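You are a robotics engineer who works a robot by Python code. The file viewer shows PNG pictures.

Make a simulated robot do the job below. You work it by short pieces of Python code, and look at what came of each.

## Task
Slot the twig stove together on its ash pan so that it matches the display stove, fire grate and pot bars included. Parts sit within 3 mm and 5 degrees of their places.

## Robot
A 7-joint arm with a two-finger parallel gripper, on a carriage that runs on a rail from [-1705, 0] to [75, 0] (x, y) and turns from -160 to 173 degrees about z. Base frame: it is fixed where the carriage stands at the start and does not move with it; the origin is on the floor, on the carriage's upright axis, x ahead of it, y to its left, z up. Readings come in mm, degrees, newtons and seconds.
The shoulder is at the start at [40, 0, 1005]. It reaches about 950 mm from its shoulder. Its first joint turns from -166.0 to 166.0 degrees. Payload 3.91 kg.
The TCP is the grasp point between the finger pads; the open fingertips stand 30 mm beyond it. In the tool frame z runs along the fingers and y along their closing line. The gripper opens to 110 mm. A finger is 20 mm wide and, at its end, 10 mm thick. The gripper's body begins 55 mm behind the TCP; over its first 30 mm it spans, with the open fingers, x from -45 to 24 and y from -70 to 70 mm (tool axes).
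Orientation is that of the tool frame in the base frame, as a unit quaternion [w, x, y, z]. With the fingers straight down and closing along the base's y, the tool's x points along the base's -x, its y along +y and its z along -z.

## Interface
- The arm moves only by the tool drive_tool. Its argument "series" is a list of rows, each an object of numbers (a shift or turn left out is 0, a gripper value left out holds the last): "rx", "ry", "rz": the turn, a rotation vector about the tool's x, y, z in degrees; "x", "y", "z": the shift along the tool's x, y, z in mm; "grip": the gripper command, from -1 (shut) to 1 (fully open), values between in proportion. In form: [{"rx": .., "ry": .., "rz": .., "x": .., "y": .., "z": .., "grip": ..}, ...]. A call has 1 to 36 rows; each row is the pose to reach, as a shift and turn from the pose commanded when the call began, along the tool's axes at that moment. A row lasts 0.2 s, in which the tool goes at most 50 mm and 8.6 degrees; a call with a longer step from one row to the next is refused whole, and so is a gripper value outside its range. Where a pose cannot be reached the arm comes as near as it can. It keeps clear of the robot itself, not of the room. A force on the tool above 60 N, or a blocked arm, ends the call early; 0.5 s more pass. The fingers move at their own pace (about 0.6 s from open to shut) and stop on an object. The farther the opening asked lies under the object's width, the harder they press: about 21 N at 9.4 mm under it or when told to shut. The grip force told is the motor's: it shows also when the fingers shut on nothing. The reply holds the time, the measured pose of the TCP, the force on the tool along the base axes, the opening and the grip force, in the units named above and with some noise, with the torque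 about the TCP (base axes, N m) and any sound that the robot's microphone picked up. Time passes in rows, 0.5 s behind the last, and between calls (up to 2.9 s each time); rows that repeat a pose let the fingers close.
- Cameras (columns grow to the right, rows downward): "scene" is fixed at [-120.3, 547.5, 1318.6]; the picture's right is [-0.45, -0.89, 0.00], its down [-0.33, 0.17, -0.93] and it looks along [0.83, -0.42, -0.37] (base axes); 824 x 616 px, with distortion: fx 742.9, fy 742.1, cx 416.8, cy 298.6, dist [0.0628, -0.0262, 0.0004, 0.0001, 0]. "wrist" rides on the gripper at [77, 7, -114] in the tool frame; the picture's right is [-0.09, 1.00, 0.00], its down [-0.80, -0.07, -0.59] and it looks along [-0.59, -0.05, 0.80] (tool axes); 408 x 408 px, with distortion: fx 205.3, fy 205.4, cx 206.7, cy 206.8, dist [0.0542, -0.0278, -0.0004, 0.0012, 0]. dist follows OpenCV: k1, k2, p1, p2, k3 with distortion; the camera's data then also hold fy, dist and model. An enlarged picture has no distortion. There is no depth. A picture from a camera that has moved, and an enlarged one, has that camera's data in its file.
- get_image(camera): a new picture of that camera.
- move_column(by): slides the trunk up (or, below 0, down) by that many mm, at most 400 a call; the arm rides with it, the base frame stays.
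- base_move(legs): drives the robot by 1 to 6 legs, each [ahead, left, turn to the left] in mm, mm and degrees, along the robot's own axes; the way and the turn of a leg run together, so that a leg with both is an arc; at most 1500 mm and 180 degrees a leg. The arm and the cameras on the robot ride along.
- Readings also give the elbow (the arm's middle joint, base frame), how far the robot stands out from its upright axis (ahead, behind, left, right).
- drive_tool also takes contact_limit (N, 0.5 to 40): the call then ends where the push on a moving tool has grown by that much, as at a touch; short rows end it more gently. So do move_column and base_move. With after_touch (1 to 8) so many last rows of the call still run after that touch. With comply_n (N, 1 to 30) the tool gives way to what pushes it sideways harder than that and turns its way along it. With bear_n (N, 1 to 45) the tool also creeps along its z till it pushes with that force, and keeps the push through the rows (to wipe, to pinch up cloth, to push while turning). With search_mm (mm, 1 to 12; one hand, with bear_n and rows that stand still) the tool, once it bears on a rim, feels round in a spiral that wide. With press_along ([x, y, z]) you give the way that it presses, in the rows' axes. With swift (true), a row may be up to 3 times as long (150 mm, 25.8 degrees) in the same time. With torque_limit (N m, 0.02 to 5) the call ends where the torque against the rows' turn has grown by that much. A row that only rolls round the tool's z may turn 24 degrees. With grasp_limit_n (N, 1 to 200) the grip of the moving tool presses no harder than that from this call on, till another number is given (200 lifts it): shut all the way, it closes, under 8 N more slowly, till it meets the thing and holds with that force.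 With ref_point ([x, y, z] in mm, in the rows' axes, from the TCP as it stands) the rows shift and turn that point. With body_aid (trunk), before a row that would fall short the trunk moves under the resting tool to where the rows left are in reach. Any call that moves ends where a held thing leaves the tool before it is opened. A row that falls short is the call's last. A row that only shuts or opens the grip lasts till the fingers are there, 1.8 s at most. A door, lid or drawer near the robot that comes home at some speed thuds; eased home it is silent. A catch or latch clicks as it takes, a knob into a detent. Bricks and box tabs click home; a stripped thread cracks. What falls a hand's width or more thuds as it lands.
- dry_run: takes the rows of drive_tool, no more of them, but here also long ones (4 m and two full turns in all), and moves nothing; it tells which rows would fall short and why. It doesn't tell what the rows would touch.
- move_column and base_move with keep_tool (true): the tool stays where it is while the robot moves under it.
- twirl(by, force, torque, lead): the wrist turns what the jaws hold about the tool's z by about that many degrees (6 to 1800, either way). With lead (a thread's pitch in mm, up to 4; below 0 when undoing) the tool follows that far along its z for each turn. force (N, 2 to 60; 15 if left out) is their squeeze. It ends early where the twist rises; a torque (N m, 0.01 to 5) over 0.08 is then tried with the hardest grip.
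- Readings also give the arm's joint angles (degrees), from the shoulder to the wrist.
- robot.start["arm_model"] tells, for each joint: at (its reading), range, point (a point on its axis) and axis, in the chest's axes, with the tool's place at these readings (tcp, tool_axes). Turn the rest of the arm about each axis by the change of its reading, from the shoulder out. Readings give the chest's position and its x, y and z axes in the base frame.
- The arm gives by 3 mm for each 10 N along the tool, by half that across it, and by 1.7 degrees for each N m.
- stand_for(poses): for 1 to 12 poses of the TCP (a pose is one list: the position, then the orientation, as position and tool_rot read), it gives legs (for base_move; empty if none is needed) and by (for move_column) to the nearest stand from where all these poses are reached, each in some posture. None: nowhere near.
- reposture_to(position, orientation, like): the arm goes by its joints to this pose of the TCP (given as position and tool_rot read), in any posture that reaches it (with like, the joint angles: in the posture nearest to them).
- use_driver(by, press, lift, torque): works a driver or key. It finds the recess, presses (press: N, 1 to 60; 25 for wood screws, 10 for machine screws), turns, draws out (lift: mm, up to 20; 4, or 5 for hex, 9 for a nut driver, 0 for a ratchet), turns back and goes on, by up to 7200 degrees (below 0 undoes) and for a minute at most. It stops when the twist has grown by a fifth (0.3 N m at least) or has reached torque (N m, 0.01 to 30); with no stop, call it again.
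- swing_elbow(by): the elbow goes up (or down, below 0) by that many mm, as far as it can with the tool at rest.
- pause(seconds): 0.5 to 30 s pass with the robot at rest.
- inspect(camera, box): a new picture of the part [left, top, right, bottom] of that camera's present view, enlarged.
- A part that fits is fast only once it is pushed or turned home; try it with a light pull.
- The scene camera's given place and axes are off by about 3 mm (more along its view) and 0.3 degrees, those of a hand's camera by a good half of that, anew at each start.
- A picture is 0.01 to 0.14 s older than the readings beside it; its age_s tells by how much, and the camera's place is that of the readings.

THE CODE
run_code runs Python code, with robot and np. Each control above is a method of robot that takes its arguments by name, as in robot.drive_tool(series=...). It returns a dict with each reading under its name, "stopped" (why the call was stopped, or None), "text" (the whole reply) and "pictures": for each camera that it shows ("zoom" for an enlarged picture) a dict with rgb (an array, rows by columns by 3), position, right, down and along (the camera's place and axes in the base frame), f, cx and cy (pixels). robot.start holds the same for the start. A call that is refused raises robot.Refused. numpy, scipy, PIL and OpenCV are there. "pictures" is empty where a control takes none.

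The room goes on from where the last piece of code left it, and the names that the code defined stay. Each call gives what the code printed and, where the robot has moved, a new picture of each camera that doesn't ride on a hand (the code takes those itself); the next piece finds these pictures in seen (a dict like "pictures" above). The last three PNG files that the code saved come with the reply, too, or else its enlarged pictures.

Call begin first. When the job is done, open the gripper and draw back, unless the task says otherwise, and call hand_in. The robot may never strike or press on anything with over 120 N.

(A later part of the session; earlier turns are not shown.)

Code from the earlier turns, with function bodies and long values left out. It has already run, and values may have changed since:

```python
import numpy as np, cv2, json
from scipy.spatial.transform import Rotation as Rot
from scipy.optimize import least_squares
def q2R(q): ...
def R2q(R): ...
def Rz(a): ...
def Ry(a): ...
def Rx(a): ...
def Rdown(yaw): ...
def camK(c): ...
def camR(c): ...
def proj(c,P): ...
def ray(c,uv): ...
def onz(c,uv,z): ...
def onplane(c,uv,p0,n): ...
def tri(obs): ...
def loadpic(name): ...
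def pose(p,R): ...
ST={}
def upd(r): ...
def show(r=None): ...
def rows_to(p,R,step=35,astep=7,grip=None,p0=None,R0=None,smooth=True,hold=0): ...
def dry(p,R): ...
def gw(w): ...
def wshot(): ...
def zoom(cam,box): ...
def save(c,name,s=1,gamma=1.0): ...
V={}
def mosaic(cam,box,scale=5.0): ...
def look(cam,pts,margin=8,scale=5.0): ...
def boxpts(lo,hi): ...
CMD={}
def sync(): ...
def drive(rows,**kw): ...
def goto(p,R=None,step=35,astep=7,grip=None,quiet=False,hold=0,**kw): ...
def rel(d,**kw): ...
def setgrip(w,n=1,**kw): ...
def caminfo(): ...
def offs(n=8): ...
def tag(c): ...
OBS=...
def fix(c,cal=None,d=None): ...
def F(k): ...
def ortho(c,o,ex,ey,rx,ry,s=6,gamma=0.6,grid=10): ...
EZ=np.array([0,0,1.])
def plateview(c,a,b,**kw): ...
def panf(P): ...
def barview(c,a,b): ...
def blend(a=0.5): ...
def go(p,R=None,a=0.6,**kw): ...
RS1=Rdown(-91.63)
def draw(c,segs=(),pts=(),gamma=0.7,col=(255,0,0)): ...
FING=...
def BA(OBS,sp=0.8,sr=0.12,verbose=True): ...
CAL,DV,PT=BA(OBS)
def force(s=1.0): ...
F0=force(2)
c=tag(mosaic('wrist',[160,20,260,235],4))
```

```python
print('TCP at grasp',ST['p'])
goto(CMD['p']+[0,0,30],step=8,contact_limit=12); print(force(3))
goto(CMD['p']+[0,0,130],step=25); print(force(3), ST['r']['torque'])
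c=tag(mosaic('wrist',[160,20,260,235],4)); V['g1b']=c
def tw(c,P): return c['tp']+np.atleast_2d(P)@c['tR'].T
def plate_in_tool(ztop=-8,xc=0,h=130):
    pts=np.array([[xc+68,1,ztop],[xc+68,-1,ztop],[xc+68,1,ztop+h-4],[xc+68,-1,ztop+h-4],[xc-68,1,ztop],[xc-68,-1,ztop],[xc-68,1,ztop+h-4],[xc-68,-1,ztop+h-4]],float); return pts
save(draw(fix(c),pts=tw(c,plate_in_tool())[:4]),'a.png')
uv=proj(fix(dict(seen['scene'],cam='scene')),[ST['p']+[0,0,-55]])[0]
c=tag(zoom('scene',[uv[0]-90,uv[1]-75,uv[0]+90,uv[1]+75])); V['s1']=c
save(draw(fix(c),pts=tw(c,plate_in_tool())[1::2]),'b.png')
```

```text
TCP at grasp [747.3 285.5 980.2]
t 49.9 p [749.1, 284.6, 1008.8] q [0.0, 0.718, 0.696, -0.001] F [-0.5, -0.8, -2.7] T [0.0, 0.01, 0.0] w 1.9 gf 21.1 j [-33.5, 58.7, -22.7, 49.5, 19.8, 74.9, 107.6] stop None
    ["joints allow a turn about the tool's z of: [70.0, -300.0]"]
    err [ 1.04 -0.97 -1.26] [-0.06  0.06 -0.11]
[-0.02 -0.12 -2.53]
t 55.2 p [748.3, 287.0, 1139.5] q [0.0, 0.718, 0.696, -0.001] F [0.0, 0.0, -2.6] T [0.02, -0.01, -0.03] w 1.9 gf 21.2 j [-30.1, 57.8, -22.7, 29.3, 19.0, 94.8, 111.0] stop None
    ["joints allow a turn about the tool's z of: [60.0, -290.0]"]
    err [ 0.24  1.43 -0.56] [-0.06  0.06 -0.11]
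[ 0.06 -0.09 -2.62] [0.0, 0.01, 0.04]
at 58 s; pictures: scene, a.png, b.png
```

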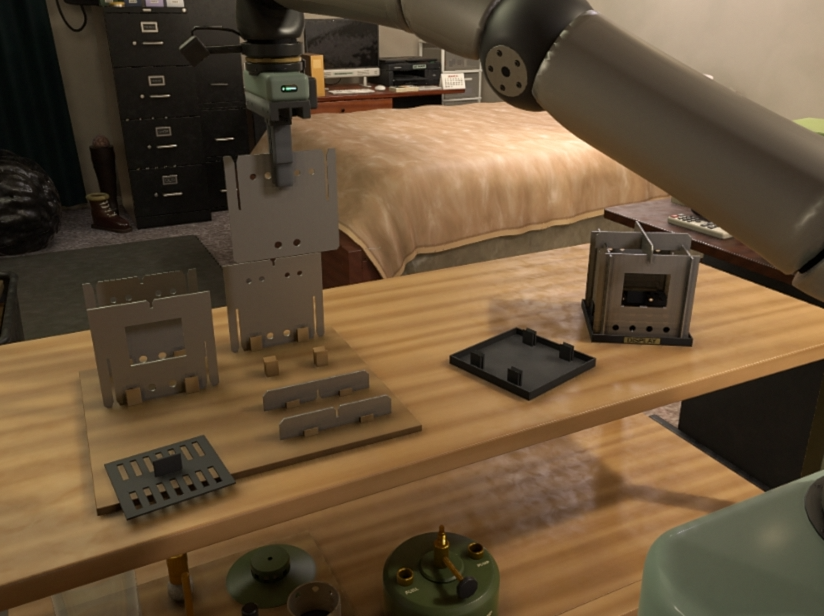

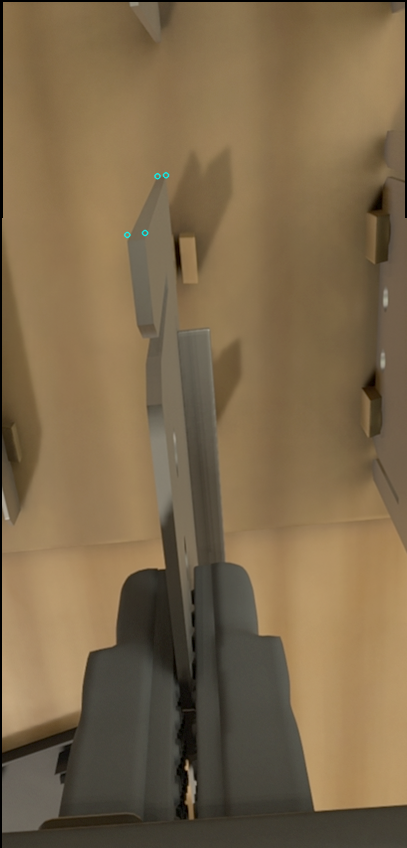

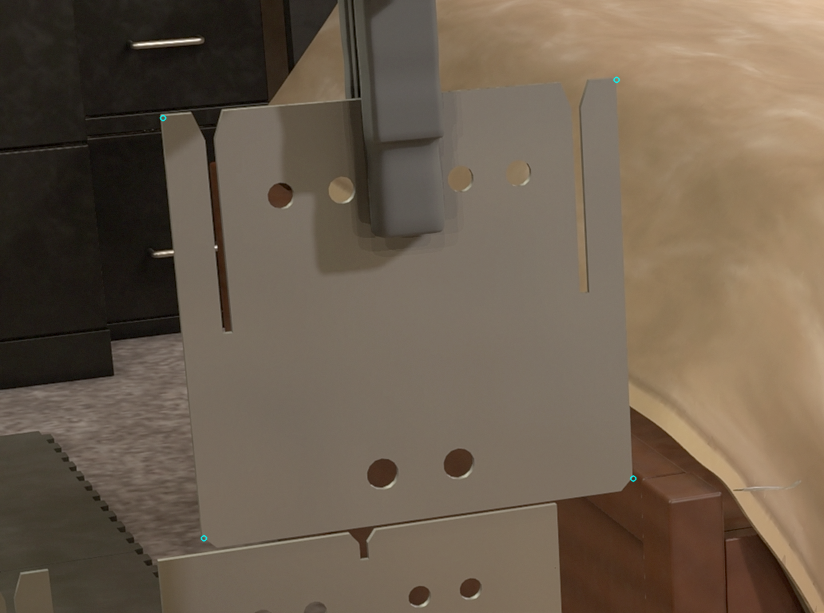

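```python
A_,B_,C_,D_=[PT[k] for k in 'ABCD']
pc=(A_+B_+C_+D_)/4; u=((C_-B_)+(D_-A_))/2; v=((B_-A_)+(C_-D_))/2
pyaw=(np.degrees(np.arctan2(u[1],u[0]))+np.degrees(np.arctan2(-v[0],v[1])))/2; U=Rz(pyaw)[:,0]; W=Rz(pyaw)[:,1]; print(pc,pyaw)
def PP(u,v,z): p=pc+u*U+v*W; return np.array([p[0],p[1],z])
blend(0.5)
go(PP(0,-55,1140),Rdown(pyaw),step=30,astep=6)
go(PP(0,-55,1005),step=25)
go(PP(0,-55,1003),a=0.3)
c=tag(mosaic('wrist',[130,0,400,200],4)); V['i1']=c
def pansegs(z=862):
    s=[];h=70.65
    cs=[PP(-h,-h,z),PP(-h,h,z),PP(h,h,z),PP(h,-h,z)]
    return [(cs[i],cs[(i+1)%4]) for i in range(4)]
clippts=[PP(a*b,sv*(55+d),875) for a in (-1,1) for b in (24,42) for sv in (-1,1) for d in (-4.3,4.3)]
save(draw(fix(c),segs=pansegs(),pts=clippts,gamma=0.5),'a.png')
c=tag(zoom('scene',[490,280,627,400])); V['si1']=c
save(draw(fix(c),pts=list(tw(c,plate_in_tool(-7.6))[0::2])+clippts,gamma=0.5),'b.png')
```

```text
[633.76  -0.57 861.92] 15.62864743425662
t 62.8 p [649.5, -53.2, 1139.3] q [0.001, -0.138, 0.99, 0.0] F [-0.7, 0.0, -1.9] T [0.02, 0.0, 0.01] w 1.9 gf 20.9 j [-0.1, 24.0, -8.0, 87.3, 3.4, 68.8, -24.2] stop None
    ["joints allow a turn about the tool's z of: [240.0, -160.0]"]
    err [ 0.92  0.34 -0.7 ] [ 0.02 -0.11  0.24]
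t 65.0 p [650.8, -53.7, 1005.6] q [0.0, -0.136, 0.991, 0.0] F [0.5, 0.8, -2.7] T [0.03, 0.01, 0.03] w 1.9 gf 21.1 j [-0.7, 32.3, -8.6, 97.0, 5.8, 51.0, -26.0] stop None
    ["joints allow a turn about the tool's z of: [240.0, -200.0]"]
    err [ 2.22 -0.16  0.6 ] [ 0.  0. -0.]
t 65.4 p [648.4, -54.0, 1002.7] q [0.0, -0.136, 0.991, 0.0] F [1.1, -0.4, -2.6] T [0.01, 0.01, 0.0] w 1.9 gf 21.4 j [-0.6, 32.2, -8.6, 97.6, 5.8, 50.5, -26.0] stop None
    ["joints allow a turn about the tool's z of: [240.0, -200.0]"]
    err [-0.18 -0.46 -0.3 ] [ 0.  0. -0.]
at 65 s; pictures: scene, a.png, b.png
```

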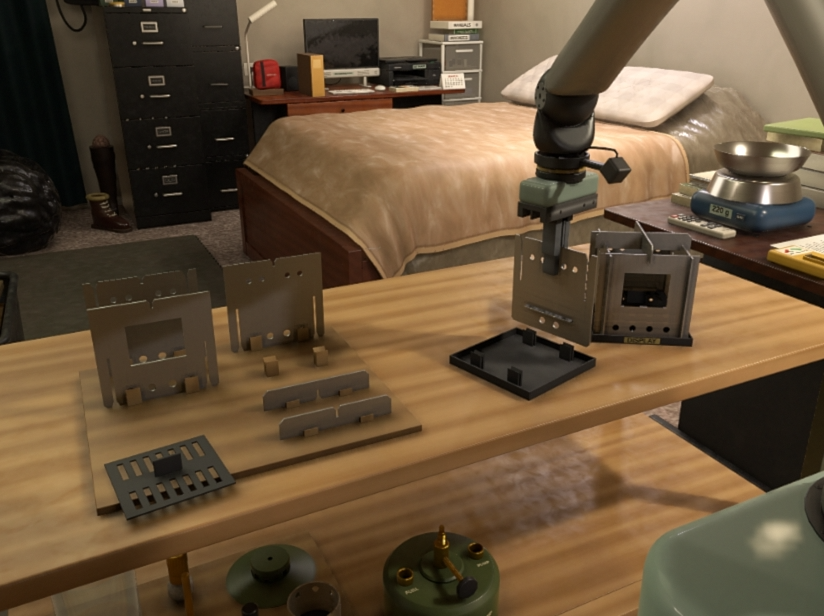

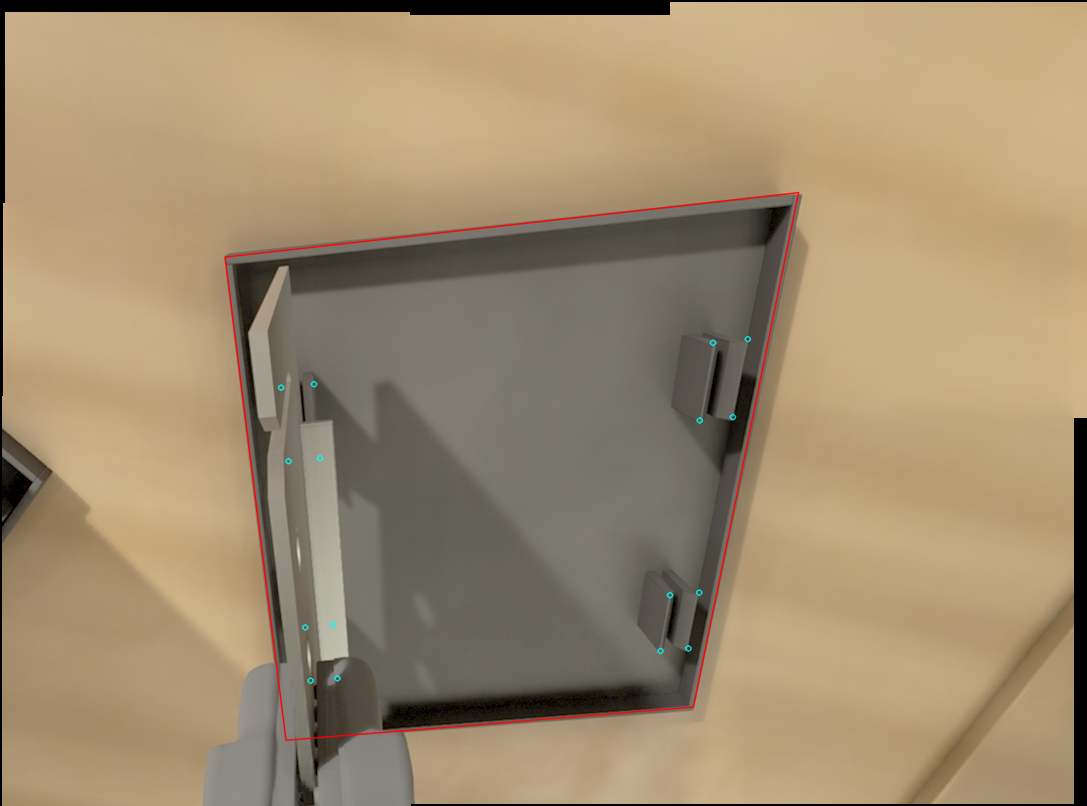

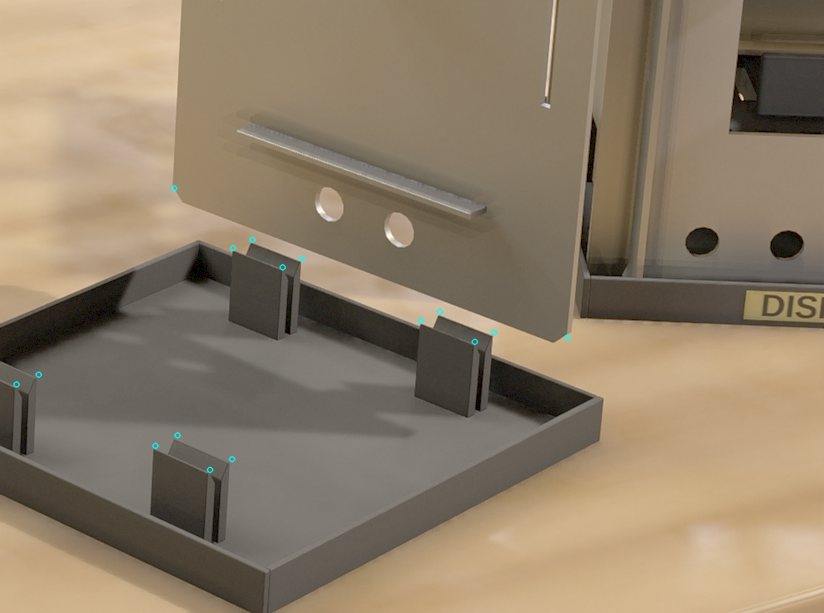

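```python
def fz(s=1.0):
    r=upd(robot.pause(seconds=s)); f=np.array(r['mean force']); p=ST['p']
    print('   uvz',panf(p)[0],'F(u,v,z)',np.array([f@U,f@W,f[2]]),'T',r['torque']); return f
goto(CMD['p']-0.8*U+0.8*W+[0,0,-10],step=4,contact_limit=4); fz()
goto(CMD['p']+[0,0,-8],step=2,contact_limit=4); fz()
goto(CMD['p']+[0,0,-6],step=2,contact_limit=4); fz()
c=tag(zoom('scene',[490,280,627,400])); save(c,'b.png',1,0.5)
```

```text
t 67.0 p [647.1, -53.3, 992.1] q [0.0, -0.136, 0.991, -0.001] F [-0.5, -0.2, -2.8] T [-0.01, -0.03, 0.01] w 1.9 gf 21.3 j [-0.6, 33.0, -8.5, 98.3, 5.9, 49.1, -26.1] stop None
    ["joints allow a turn about the tool's z of: [240.0, -200.0]"]
    err [-0.44 -0.18 -0.81] [-0.11 -0.02 -0.  ]
   uvz [ -1.26 -54.4  992.1 ] F(u,v,z) [-0.11 -0.25 -2.8 ] T [-0.05, -0.05, -0.01]
t 70.0 p [647.3, -53.6, 984.4] q [0.0, -0.136, 0.991, 0.0] F [0.6, 0.3, -2.1] T [-0.03, 0.01, -0.03] w 1.9 gf 21.0 j [-0.5, 33.7, -8.3, 98.4, 6.1, 48.1, -26.2] stop None
    ["joints allow a turn about the tool's z of: [240.0, -200.0]"]
    err [-0.24 -0.48 -0.51] [-0.  0. -0.]
   uvz [ -1.25 -54.72 984.6 ] F(u,v,z) [ 0.02 -0.06 -2.54] T [-0.02, -0.04, -0.03]
t 72.6 p [647.9, -53.5, 978.5] q [0.0, -0.136, 0.991, 0.0] F [0.2, -0.2, -2.4] T [-0.05, 0.01, 0.0] w 1.9 gf 21.2 j [-0.4, 34.2, -8.2, 98.6, 6.2, 47.5, -26.2] stop None
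    ["joints allow a turn about the tool's z of: [240.0, -200.0]"]
    err [ 0.36 -0.38 -0.41] [-0.  0. -0.]
   uvz [ -0.64 -54.78 978.6 ] F(u,v,z) [ 0.24 -0.19 -2.46] T [-0.02, -0.02, 0.01]
at 74 s; pictures: scene, b.png
```

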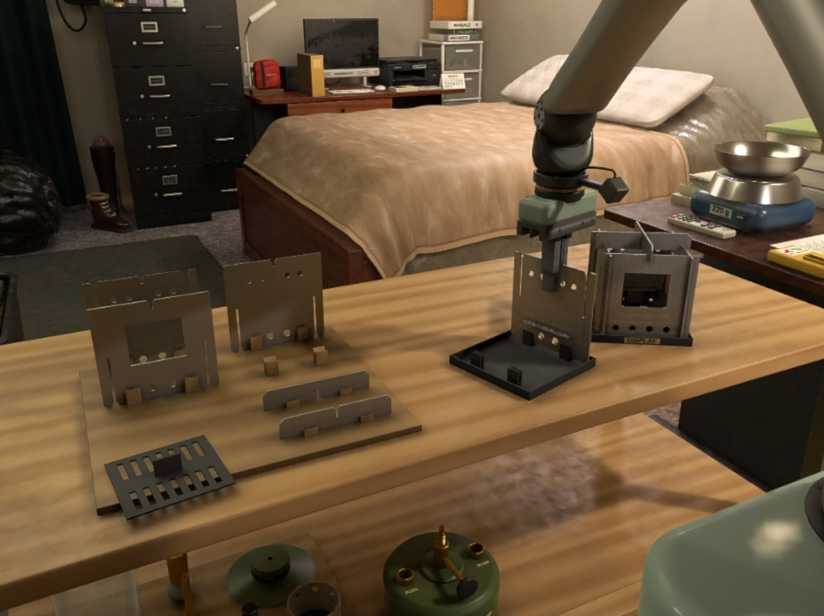

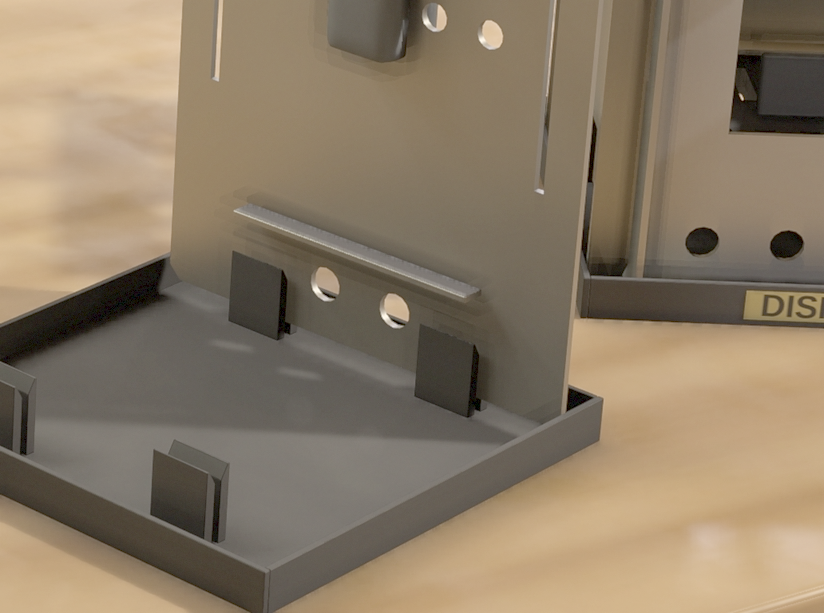

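```python
goto(CMD['p']+[0,0,-7],step=0.7,contact_limit=4); f=fz()
c=tag(zoom('scene',[490,280,627,400])); save(c,'b.png',1,0.5)
```

```text
t 76.7 p [646.9, -53.3, 974.4] q [0.0, -0.136, 0.991, 0.0] F [-0.6, -0.3, -2.9] T [-0.02, -0.04, -0.03] w 1.9 gf 20.6 j [-0.3, 34.6, -8.1, 98.8, 6.2, 46.8, -26.3] stop stopped in row 13: the force on the tool changed by as much as was asked; the commanded pose now lies on the row's line, as far along as the tool got
    ["joints allow a turn about the tool's z of: [240.0, -200.0]", "stopped in row 13: the force on the tool changed by as much as was asked; the commanded pose now lies on the row's line, as far along as the tool got"]
    err [-0.64 -0.18  2.49] [-0.  0. -0.]
   uvz [ -1.46 -54.35 974.4 ] F(u,v,z) [ 0.09 -0.25 -2.81] T [-0.02, -0.03, 0.0]
at 78 s; pictures: scene, b.png
```

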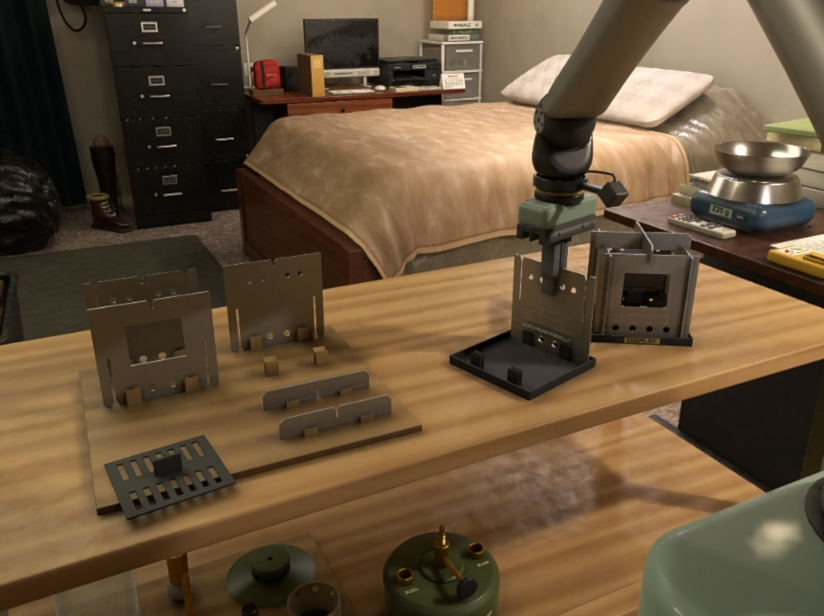

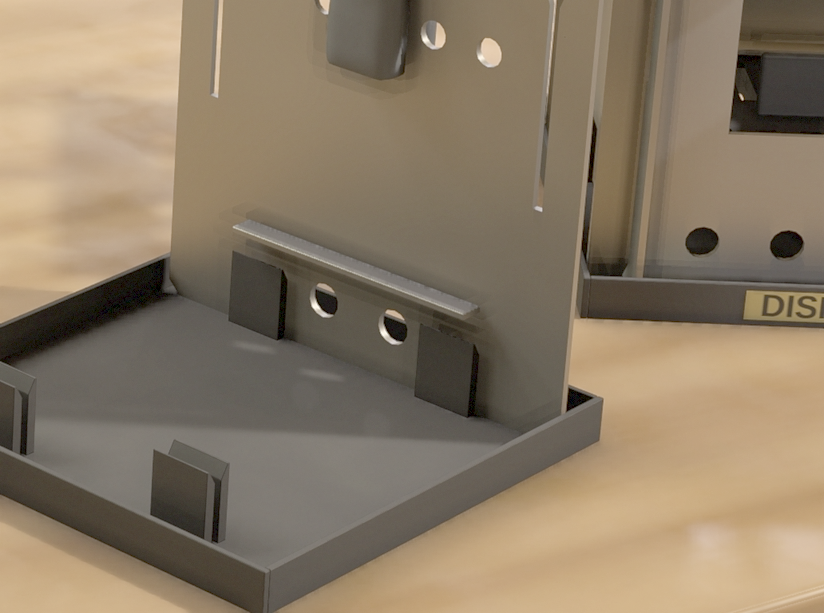

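```python
goto(CMD['p']+[0,0,-0.6]+0.3*U-0.3*W,step=0.5); fz()
setgrip(6); setgrip(24)
goto(CMD['p']+[0,0,75],step=15); blend(0.5)
c=tag(mosaic('wrist',[130,0,400,230],4)); V['i2']=c
def platesegs(cx,e,z0,h=130,w=68,t=1):
    n=np.cross(EZ,e); s=[]
    for sg in (-t,t):
        a=np.array([cx[0],cx[1],z0+h])+sg*n; s.append((a-w*e,a+w*e))
    return s
save(draw(fix(c),segs=pansegs()+platesegs(PP(0,-55,0),U,852),gamma=0.6),'a.png')
```

```text
t 78.7 p [647.0, -53.3, 974.3] q [0.001, -0.136, 0.991, 0.0] F [-0.3, 0.1, -1.1] T [0.02, -0.05, 0.01] w 1.9 gf 21.4 j [-0.3, 34.6, -8.1, 98.8, 6.2, 46.8, -26.3] stop None
    ["joints allow a turn about the tool's z of: [240.0, -200.0]"]
    err [-0.27  0.21  0.5 ] [ 0.02 -0.11 -0.  ]
   uvz [ -1.46 -54.35 974.3 ] F(u,v,z) [ 0.02 -0.16 -0.31] T [0.02, -0.05, -0.01]
t 80.3 p [648.0, -55.2, 972.3] q [0.001, -0.136, 0.991, 0.0] F [0.02, -0.05, 0.05] T [0.01, -0.01, -0.04] w 5.7 gf 0.1 j [-0.3, 34.7, -8.1, 98.8, 6.3, 46.7, -26.3] stop None
    ["joints allow a turn about the tool's z of: [240.0, -200.0]"]
t 80.9 p [648.0, -55.2, 972.3] q [0.001, -0.136, 0.991, 0.0] F [-0.08, 0.0, 0.1] T [0.0, -0.03, -0.01] w 23.6 gf 0.0 j [-0.3, 34.7, -8.1, 98.8, 6.3, 46.7, -26.3] stop None
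    ["joints allow a turn about the tool's z of: [240.0, -200.0]"]
t 82.8 p [646.6, -53.7, 1048.3] q [0.001, -0.136, 0.991, 0.0] F [0.1, -0.2, -1.0] T [0.02, -0.01, 0.0] w 23.6 gf 0.0 j [-0.7, 28.5, -8.6, 95.5, 4.9, 56.1, -25.3] stop None
    ["joints allow a turn about the tool's z of: [240.0, -200.0]"]
    err [-0.67 -0.19 -0.5 ] [ 0.02 -0.11 -0.  ]
at 83 s; pictures: scene, a.png
```

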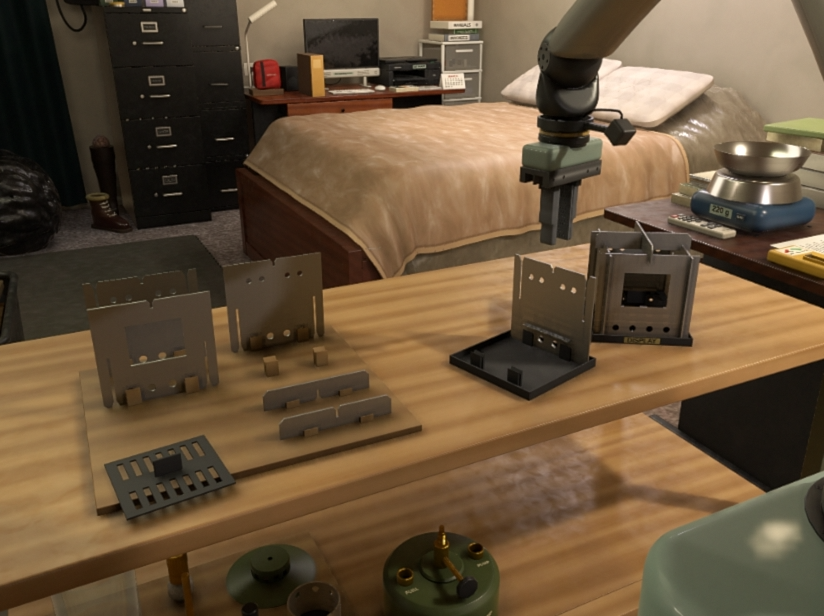

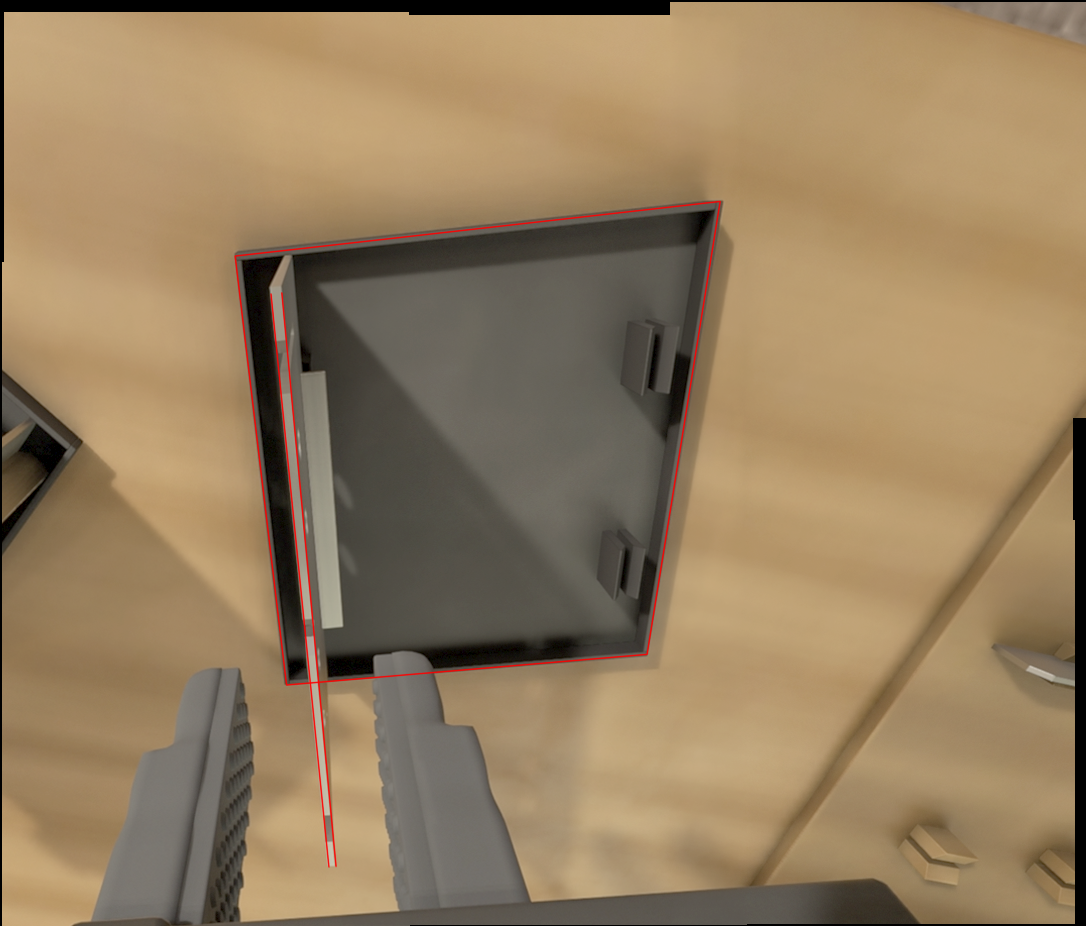

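```python
go([630,0,1110],Rdown(0),a=0.3)
r=upd(robot.base_move(legs=[[3,0,0],[0,0,14]])); print(r['text']); sync()
RY=-1.7
def Rrack(th,lean=0): return Rz(RY)@Ry(lean)@Rx(th)@Rdown(-90)
def dry(p,R):
    d=CMD['R'].T@(np.array(p,float)-CMD['p']); rv=Rot.from_matrix(CMD['R'].T@R).as_rotvec(degrees=True)
    return robot.dry_run(series=[dict(zip(['x','y','z','rx','ry','rz'],[float(v) for v in np.r_[d,rv]]))])['text']
for th in (25,30,35,40):
    print(th,dry([832,277,1015],Rrack(th)))
for th,y in ((60,365),(60,375),(60,385),(65,385),(70,385),(70,395)):
    print(th,y,dry([836.0+0.03*(y-385),y,980],Rrack(th)))
```

```text
t 84.4 p [629.0, 0.1, 1109.2] q [0.002, 0.0, 1.0, 0.0] F [-0.4, -0.2, 0.8] T [-0.02, 0.0, 0.03] w 23.6 gf 0.1 j [-8.7, 22.0, -11.1, 95.3, 4.6, 63.0, -3.8] stop None
    ["joints allow a turn about the tool's z of: [220.0, -180.0]"]
    err [-1.   0.1 -0.8] [ 0.   -0.23  0.  ]
time: 86.1
position: [616.2, 133.0, 1108.9]
tool_rot: [0.001, -0.123, 0.992, 0.0]
wrist_force: [0.0, 0.8, -0.1]
torque: [0.0, -0.01, 0.01]
gripper_width: 23.6
grip_force: 0.1
joint angles: [-8.7, 22.0, -11.1, 95.3, 4.6, 63.0, -3.9]
elbow: [283.0, 71.1, 1441.9]
trunk travel left (down, up): [-550.0, 40.0]
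robot x, y, heading: [77.5, 1.9, 14.0]
stands out: [599.0, 1963.0, 596.0, 209.0]
chest position: [78.2, 1.4, 1104.0]
chest axes: [[0.9703, 0.2418, 0.0], [-0.2418, 0.9703, 0.0], [0.0, 0.0, 1.0]]
25 every row is in reach
30 every row is in reach
35 every row is in reach
40 every row is in reach
60 365 every row is in reach
60 375 every row is in reach
60 385 every row is in reach
65 385 every row is in reach
70 385 every row is in reach
70 395 every row is in reach
at 86 s; pictures: scene
```

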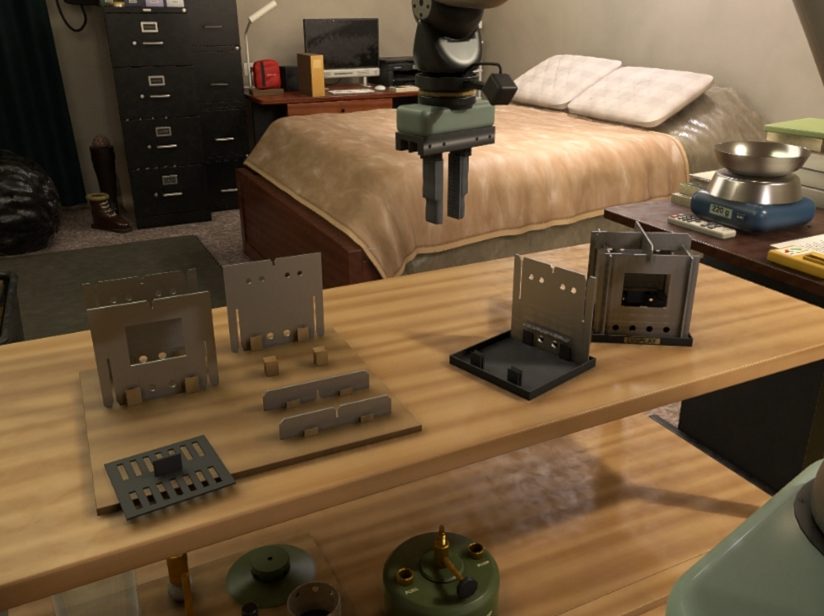

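```python
go([745,240,1060],Rrack(0),a=0.3,grip=gw(30))
go([742,245,985],Rrack(0),a=0.3)
c=tag(mosaic('wrist',[100,0,400,200],4)); V['k1']=c
HC=np.array([748.1,285.6,0]); RE=Rz(RY)[:,1]; RN=Rz(RY)[:,0]
hp=[HC+RE*a*b+RN*d+[0,0,880] for a in(-1,1) for b in (26,42) for d in (-5,5)]
save(draw(fix(c),pts=hp),'a.png')
c=tag(zoom('scene',[240,300,377,403])); V['sk']=c; save(draw(fix(c),pts=hp),'b.png')
save(ortho(fix(V['k1']),HC+[0,0,880],RE,-RN,(-55,55),(-15,15),s=10,grid=5,gamma=0.8),'c.png')
```

```text
t 90.3 p [743.7, 241.0, 1060.6] q [0.001, 0.718, 0.696, -0.001] F [1.3, 0.4, 0.6] T [0.02, 0.01, -0.01] w 30.0 gf 0.1 j [-19.3, 51.6, -28.3, 56.5, 22.4, 76.6, 101.0] stop None
    ["joints allow a turn about the tool's z of: [80.0, -300.0]"]
    err [-1.3  1.   0.6] [-0.16  0.   -0.08]
t 91.8 p [742.1, 245.6, 985.5] q [0.001, 0.717, 0.698, -0.001] F [-0.2, 0.3, 0.6] T [-0.02, -0.03, 0.01] w 30.0 gf 0.1 j [-19.9, 55.2, -26.8, 61.9, 23.5, 67.8, 100.0] stop None
    ["joints allow a turn about the tool's z of: [80.0, -300.0]"]
    err [0.1 0.6 0.5] [-0.16  0.    0.16]
at 92 s; pictures: scene, a.png, b.png, c.png
```

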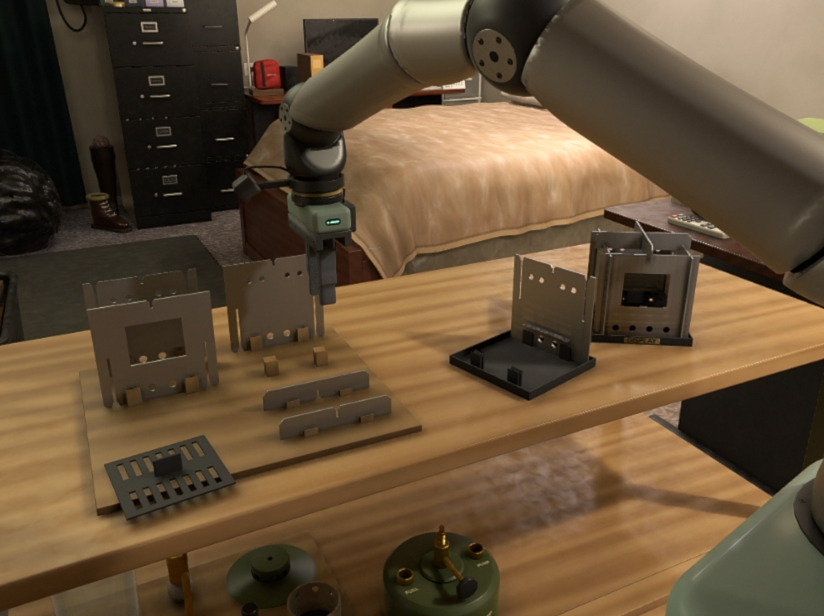

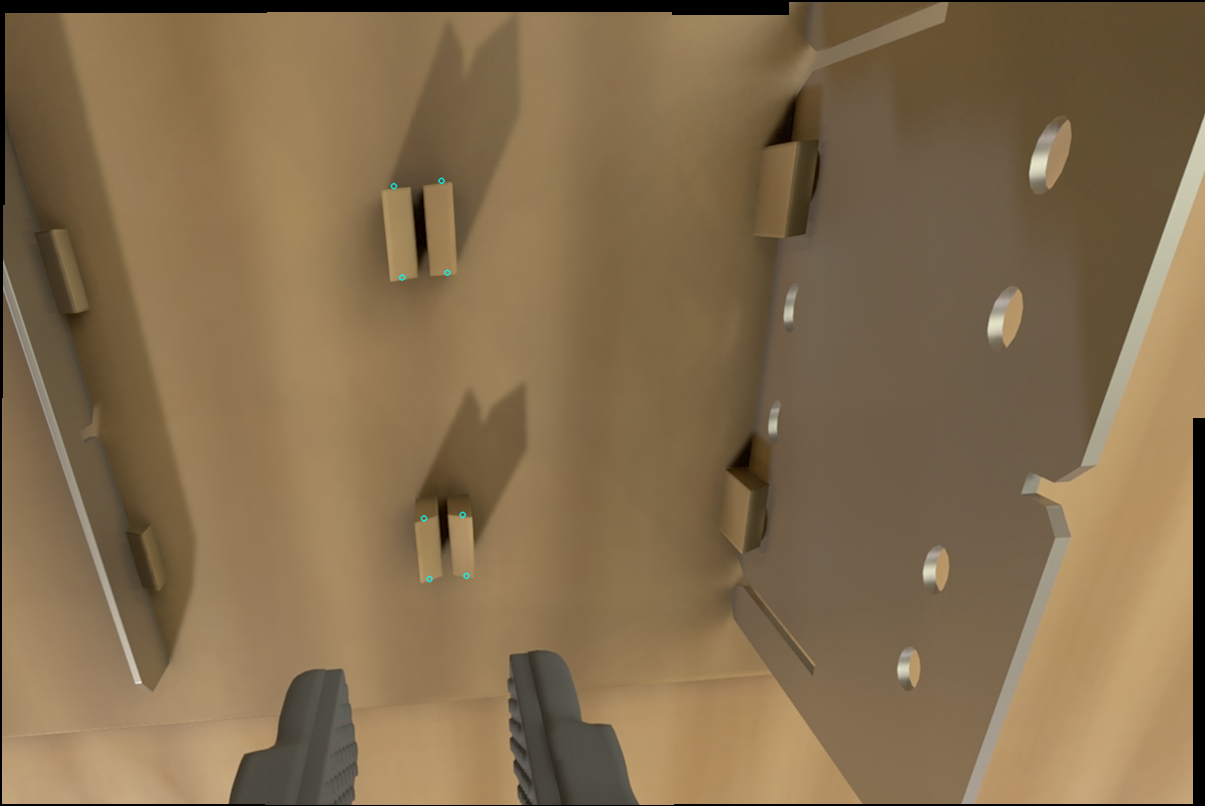

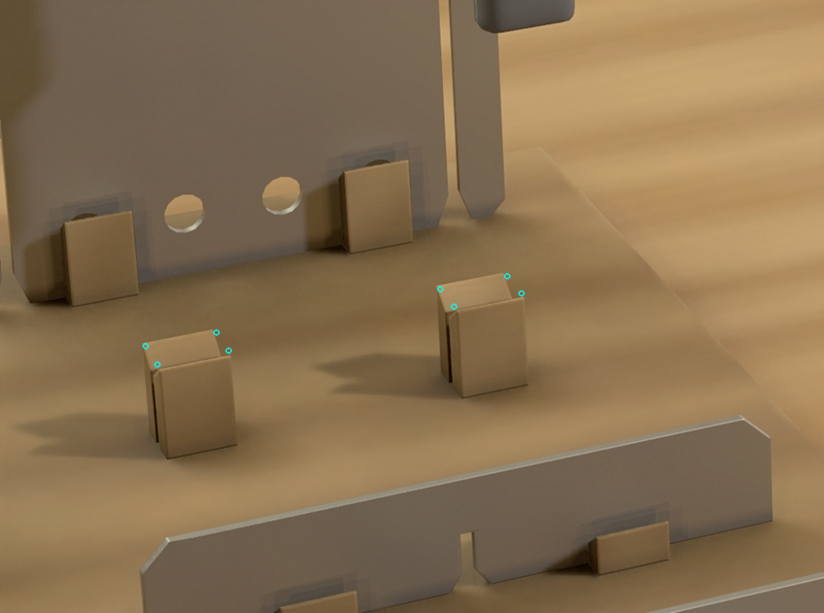

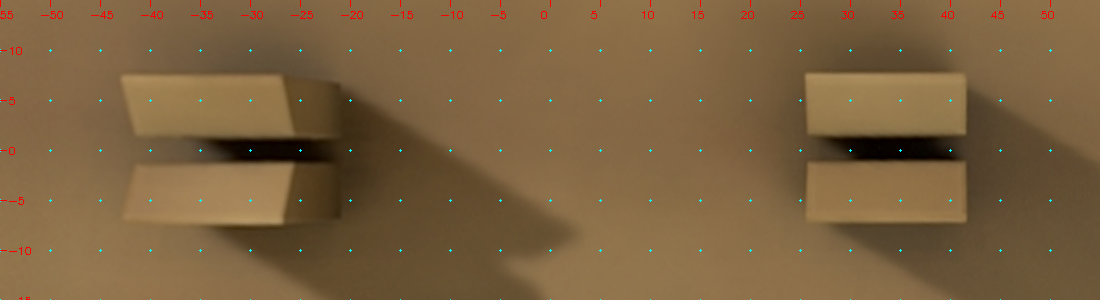

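```python
go([742,245,1050],Rrack(0),a=0.25)
go([831.8,270,1045],Rrack(30),a=0.25,step=20,astep=5)
go([831.8,272,1028],Rrack(30),a=0.25,step=10)
c=tag(mosaic('wrist',[150,20,270,235],4)); V['k2']=c
def plane0(c,xs=(-70,90),zs=(20,),y=0): return [tuple(tw(c,[[xs[0],y,z],[xs[1],y,z]])) for z in zs]
BC=np.array([832.0,283.2,0])
save(draw(fix(c),segs=platesegs(BC,RE,858),pts=[PT['backL'],PT['backR'],PT['s2R']]),'a.png')
```

```text
t 93.2 p [742.1, 244.1, 1050.0] q [0.001, 0.717, 0.698, 0.0] F [-1.1, 0.2, -0.2] T [0.02, -0.01, -0.01] w 30.0 gf 0.0 j [-19.7, 51.6, -27.7, 57.9, 22.1, 75.0, 101.2] stop None
    ["joints allow a turn about the tool's z of: [80.0, -300.0]"]
    err [ 0.1 -0.9  0. ] [-0.08 -0.08  0.16]
t 95.6 p [831.1, 270.6, 1045.2] q [-0.18, 0.692, 0.674, 0.187] F [-0.4, 0.0, 0.6] T [0.01, -0.01, -0.02] w 30.0 gf 0.0 j [-1.3, 68.4, -12.6, 26.2, 41.5, 80.7, 97.9] stop None
    ["joints allow a turn about the tool's z of: [70.0, -270.0]"]
    err [-0.7  0.6  0.2] [ 0.07 -0.17  0.14]
t 96.8 p [831.5, 270.9, 1028.5] q [-0.18, 0.692, 0.674, 0.187] F [0.1, -0.8, -0.2] T [-0.04, -0.01, -0.03] w 30.0 gf 0.1 j [-1.5, 69.0, -12.3, 27.7, 41.6, 78.9, 96.8] stop None
    ["joints allow a turn about the tool's z of: [70.0, -270.0]"]
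    err [-0.3 -1.1  0.5] [ 0.07 -0.17  0.14]
at 97 s; pictures: scene, a.png
```

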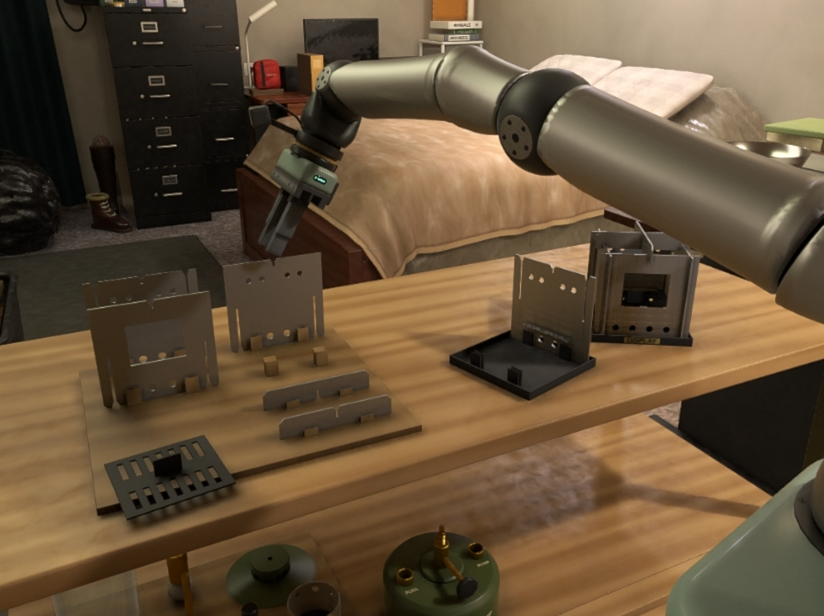

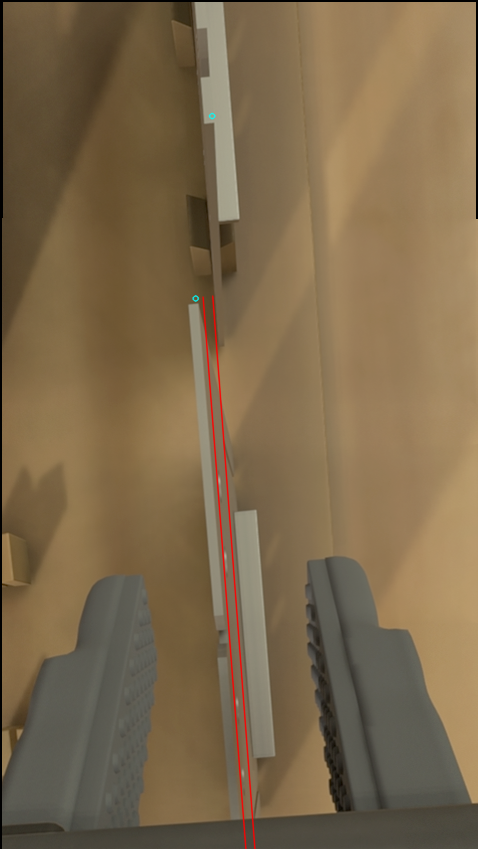

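```python
c=fix(V['k2'])
print('S2 near clip top',onz(c,[[190,247],[237,243],[193,276],[239,272]],880))
print('tops',onz(c,[[189,305],[199,304],[204,124],[214,123]],988))
print('back foot',onz(c,[[234,474]],862), 'S2 foot',onz(c,[[224,346]],862))
go([831.0,278,980],Rrack(30),a=0.25,step=10,contact_limit=6)
print(force(1))
setgrip(12); setgrip(0); print(force(2),ST['r']['torque'])
```

```text
S2 near clip top [[827.78 409.96 880.  ]
 [843.24 409.24 880.  ]
 [827.74 400.89 880.  ]
 [842.93 400.23 880.  ]]
tops [[830.03 349.86 988.  ]
 [832.11 349.8  988.  ]
 [836.96 383.88 988.  ]
 [838.98 383.8  988.  ]]
back foot [[834.21 339.84 862.  ]] S2 foot [[835.38 383.89 862.  ]]
t 99.3 p [831.0, 279.3, 978.8] q [-0.18, 0.692, 0.674, 0.187] F [-0.4, 0.2, -0.6] T [0.01, 0.0, -0.01] w 30.0 gf 0.0 j [-2.3, 70.5, -11.5, 32.2, 41.9, 73.5, 93.8] stop None
    ["joints allow a turn about the tool's z of: [80.0, -280.0]"]
    err [ 0.   1.3 -1.2] [ 0.07 -0.17  0.14]
[-0.18  0.25  0.15]
t 101.0 p [830.8, 279.3, 978.6] q [-0.178, 0.695, 0.67, 0.189] F [-0.08, -0.39, 0.04] T [0.01, 0.01, -0.01] w 11.9 gf 0.0 j [-2.4, 70.1, -11.6, 33.1, 41.9, 72.9, 94.0] stop None
    ["joints allow a turn about the tool's z of: [80.0, -280.0]"]
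t 101.5 p [831.0, 279.2, 979.7] q [-0.179, 0.694, 0.671, 0.189] F [0.58, -0.26, -0.06] T [0.01, -0.04, 0.12] w 2.1 gf 21.2 j [-2.4, 70.2, -11.5, 32.8, 41.9, 73.0, 93.9] stop None
    ["joints allow a turn about the tool's z of: [80.0, -280.0]"]
[ 1.1  -0.12  0.04] [-0.02, -0.13, 0.08]
at 104 s; pictures: scene
```

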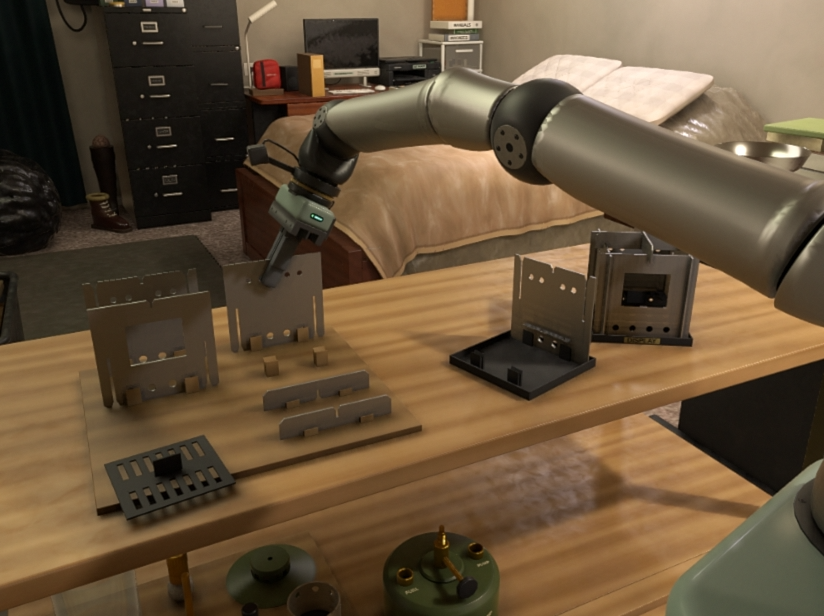

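```python
G=dict(p=CMD['p'].copy(),R=CMD['R'].copy())
goto(CMD['p']+[0.5,0,30],step=6,contact_limit=10); print(force(2),ST['r']['torque'])
goto(CMD['p']+[0,0,12],step=10)
tgt=np.array([831.6,278,1022])+(HC-BC)+RE*8
go(tgt,Rrack(30),a=0.25,step=15)
go(tgt+[0,0,-12],Rrack(30),a=0.25,step=6)
c=tag(mosaic('wrist',[150,20,270,235],4)); V['k3']=c
hp=[HC+RE*a*b+RN*d+[0,0,880] for a in(-1,1) for b in (26,42) for d in (-7.4,7.4)]
save(draw(fix(c),pts=hp),'a.png')
c=tag(zoom('scene',[215,230,385,400])); save(draw(fix(c),pts=hp,segs=platesegs(HC+RE*8,RE,888)+platesegs(HC+RE*8,RE,758)),'b.png')
```

```text
t 105.8 p [831.4, 279.0, 1010.0] q [-0.18, 0.695, 0.671, 0.187] F [-0.6, 0.3, -1.8] T [-0.03, -0.03, 0.0] w 2.1 gf 21.0 j [-2.2, 69.3, -11.8, 30.0, 41.3, 76.2, 96.3] stop None
    ["joints allow a turn about the tool's z of: [80.0, -280.0]"]
    err [-0.1   0.68  0.3 ] [ 0.06 -0.   -0.36]
[-0.06 -0.02 -2.52] [0.01, -0.05, 0.0]
t 109.1 p [832.1, 278.7, 1021.3] q [-0.179, 0.696, 0.67, 0.187] F [0.0, 0.4, -2.9] T [0.01, -0.01, 0.0] w 2.1 gf 20.7 j [-2.0, 69.0, -11.8, 28.6, 41.1, 77.6, 97.3] stop None
    ["joints allow a turn about the tool's z of: [70.0, -280.0]"]
    err [ 0.6   0.38 -0.4 ] [-0.02 -0.04 -0.54]
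t 111.3 p [749.1, 289.6, 1023.2] q [-0.179, 0.695, 0.67, 0.188] F [-0.2, 0.3, -3.1] T [0.01, 0.0, 0.0] w 2.1 gf 21.0 j [-8.6, 49.5, -12.7, 67.1, 44.3, 62.2, 86.3] stop None
    ["joints allow a turn about the tool's z of: [90.0, -300.0]"]
    err [1.16 1.2  1.2 ] [ 0.1  -0.18 -0.45]
t 112.8 p [747.9, 290.2, 1008.9] q [-0.183, 0.694, 0.672, 0.185] F [1.0, -0.1, -3.4] T [-0.04, 0.03, 0.0] w 2.1 gf 20.6 j [-8.3, 50.5, -12.2, 67.3, 44.6, 61.6, 85.4] stop None
    ["joints allow a turn about the tool's z of: [90.0, -300.0]"]
    err [-0.04  1.8  -1.1 ] [ 0.16  0.3  -0.06]
at 113 s; pictures: scene, a.png, b.png
```

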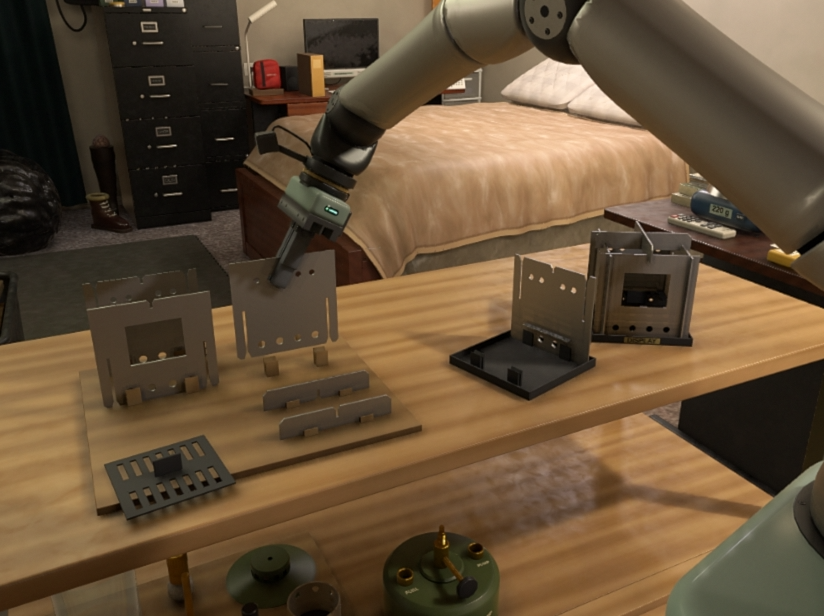

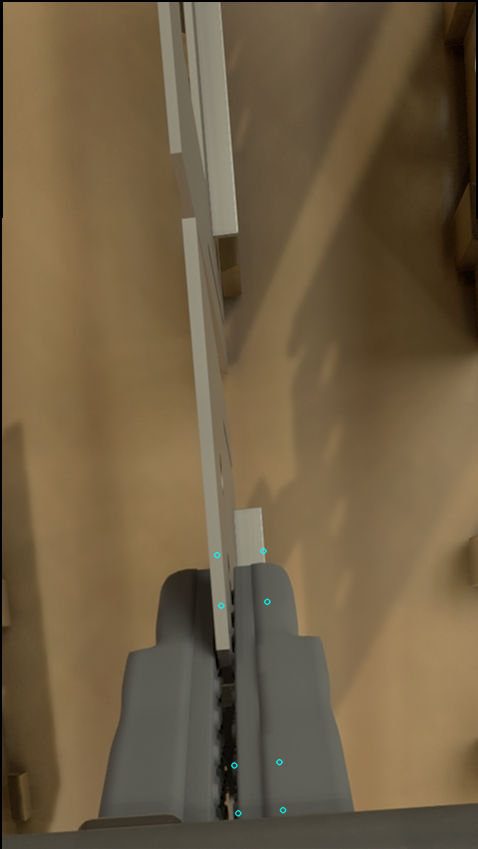

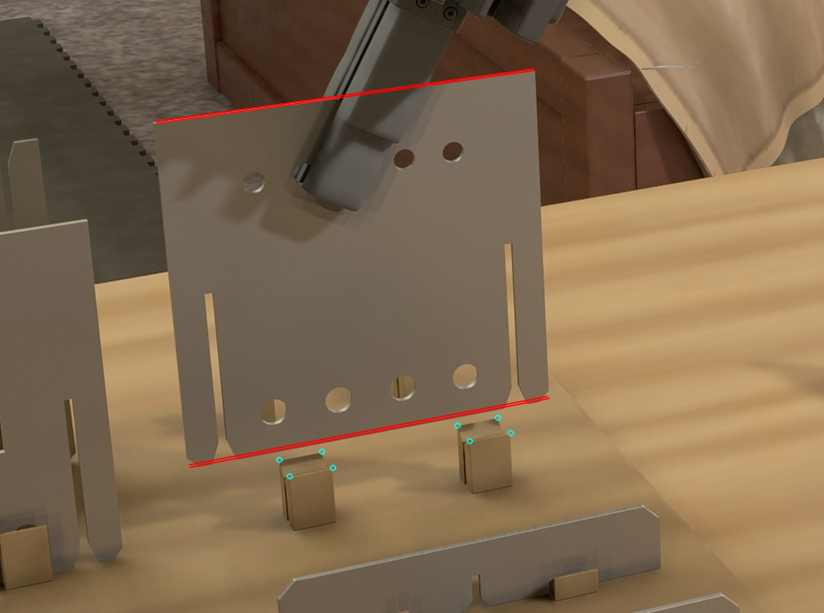

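```python
goto(CMD['p']+[0,0,-24],step=3,contact_limit=5); print(force(1.5),ST['r']['torque'])
r=goto(CMD['p']+[0,0,-9],step=0.8,contact_limit=4); print(force(1.5),ST['r']['torque'])
```

```text
t 115.2 p [747.9, 288.4, 985.9] q [-0.182, 0.694, 0.672, 0.186] F [0.4, -0.1, -2.2] T [0.01, -0.01, -0.02] w 2.1 gf 21.4 j [-8.0, 52.1, -11.5, 68.1, 45.3, 59.5, 83.8] stop None
    ["joints allow a turn about the tool's z of: [90.0, -300.0]"]
    err [-0.03 -0.45  0.17] [ 0.12  0.07 -0.09]
[ 0.45  0.04 -2.47] [0.01, -0.03, 0.02]
t 120.0 p [747.8, 288.6, 979.7] q [-0.183, 0.694, 0.672, 0.185] F [-0.4, -0.5, -2.1] T [-0.03, -0.01, -0.01] w 2.1 gf 21.0 j [-7.9, 52.6, -11.4, 68.1, 45.4, 59.1, 83.5] stop stopped in row 14: the force on the tool changed by as much as was asked; the commanded pose now lies on the row's line, as far along as the tool got
    ["joints allow a turn about the tool's z of: [90.0, -300.0]", "stopped in row 14: the force on the tool changed by as much as was asked; the commanded pose now lies on the row's line, as far along as the tool got"]
    err [-0.13 -0.25  2.98] [ 0.12  0.23 -0.05]
[ 0.19 -0.03 -2.71] [-0.04, -0.03, 0.02]
at 122 s; pictures: scene
```

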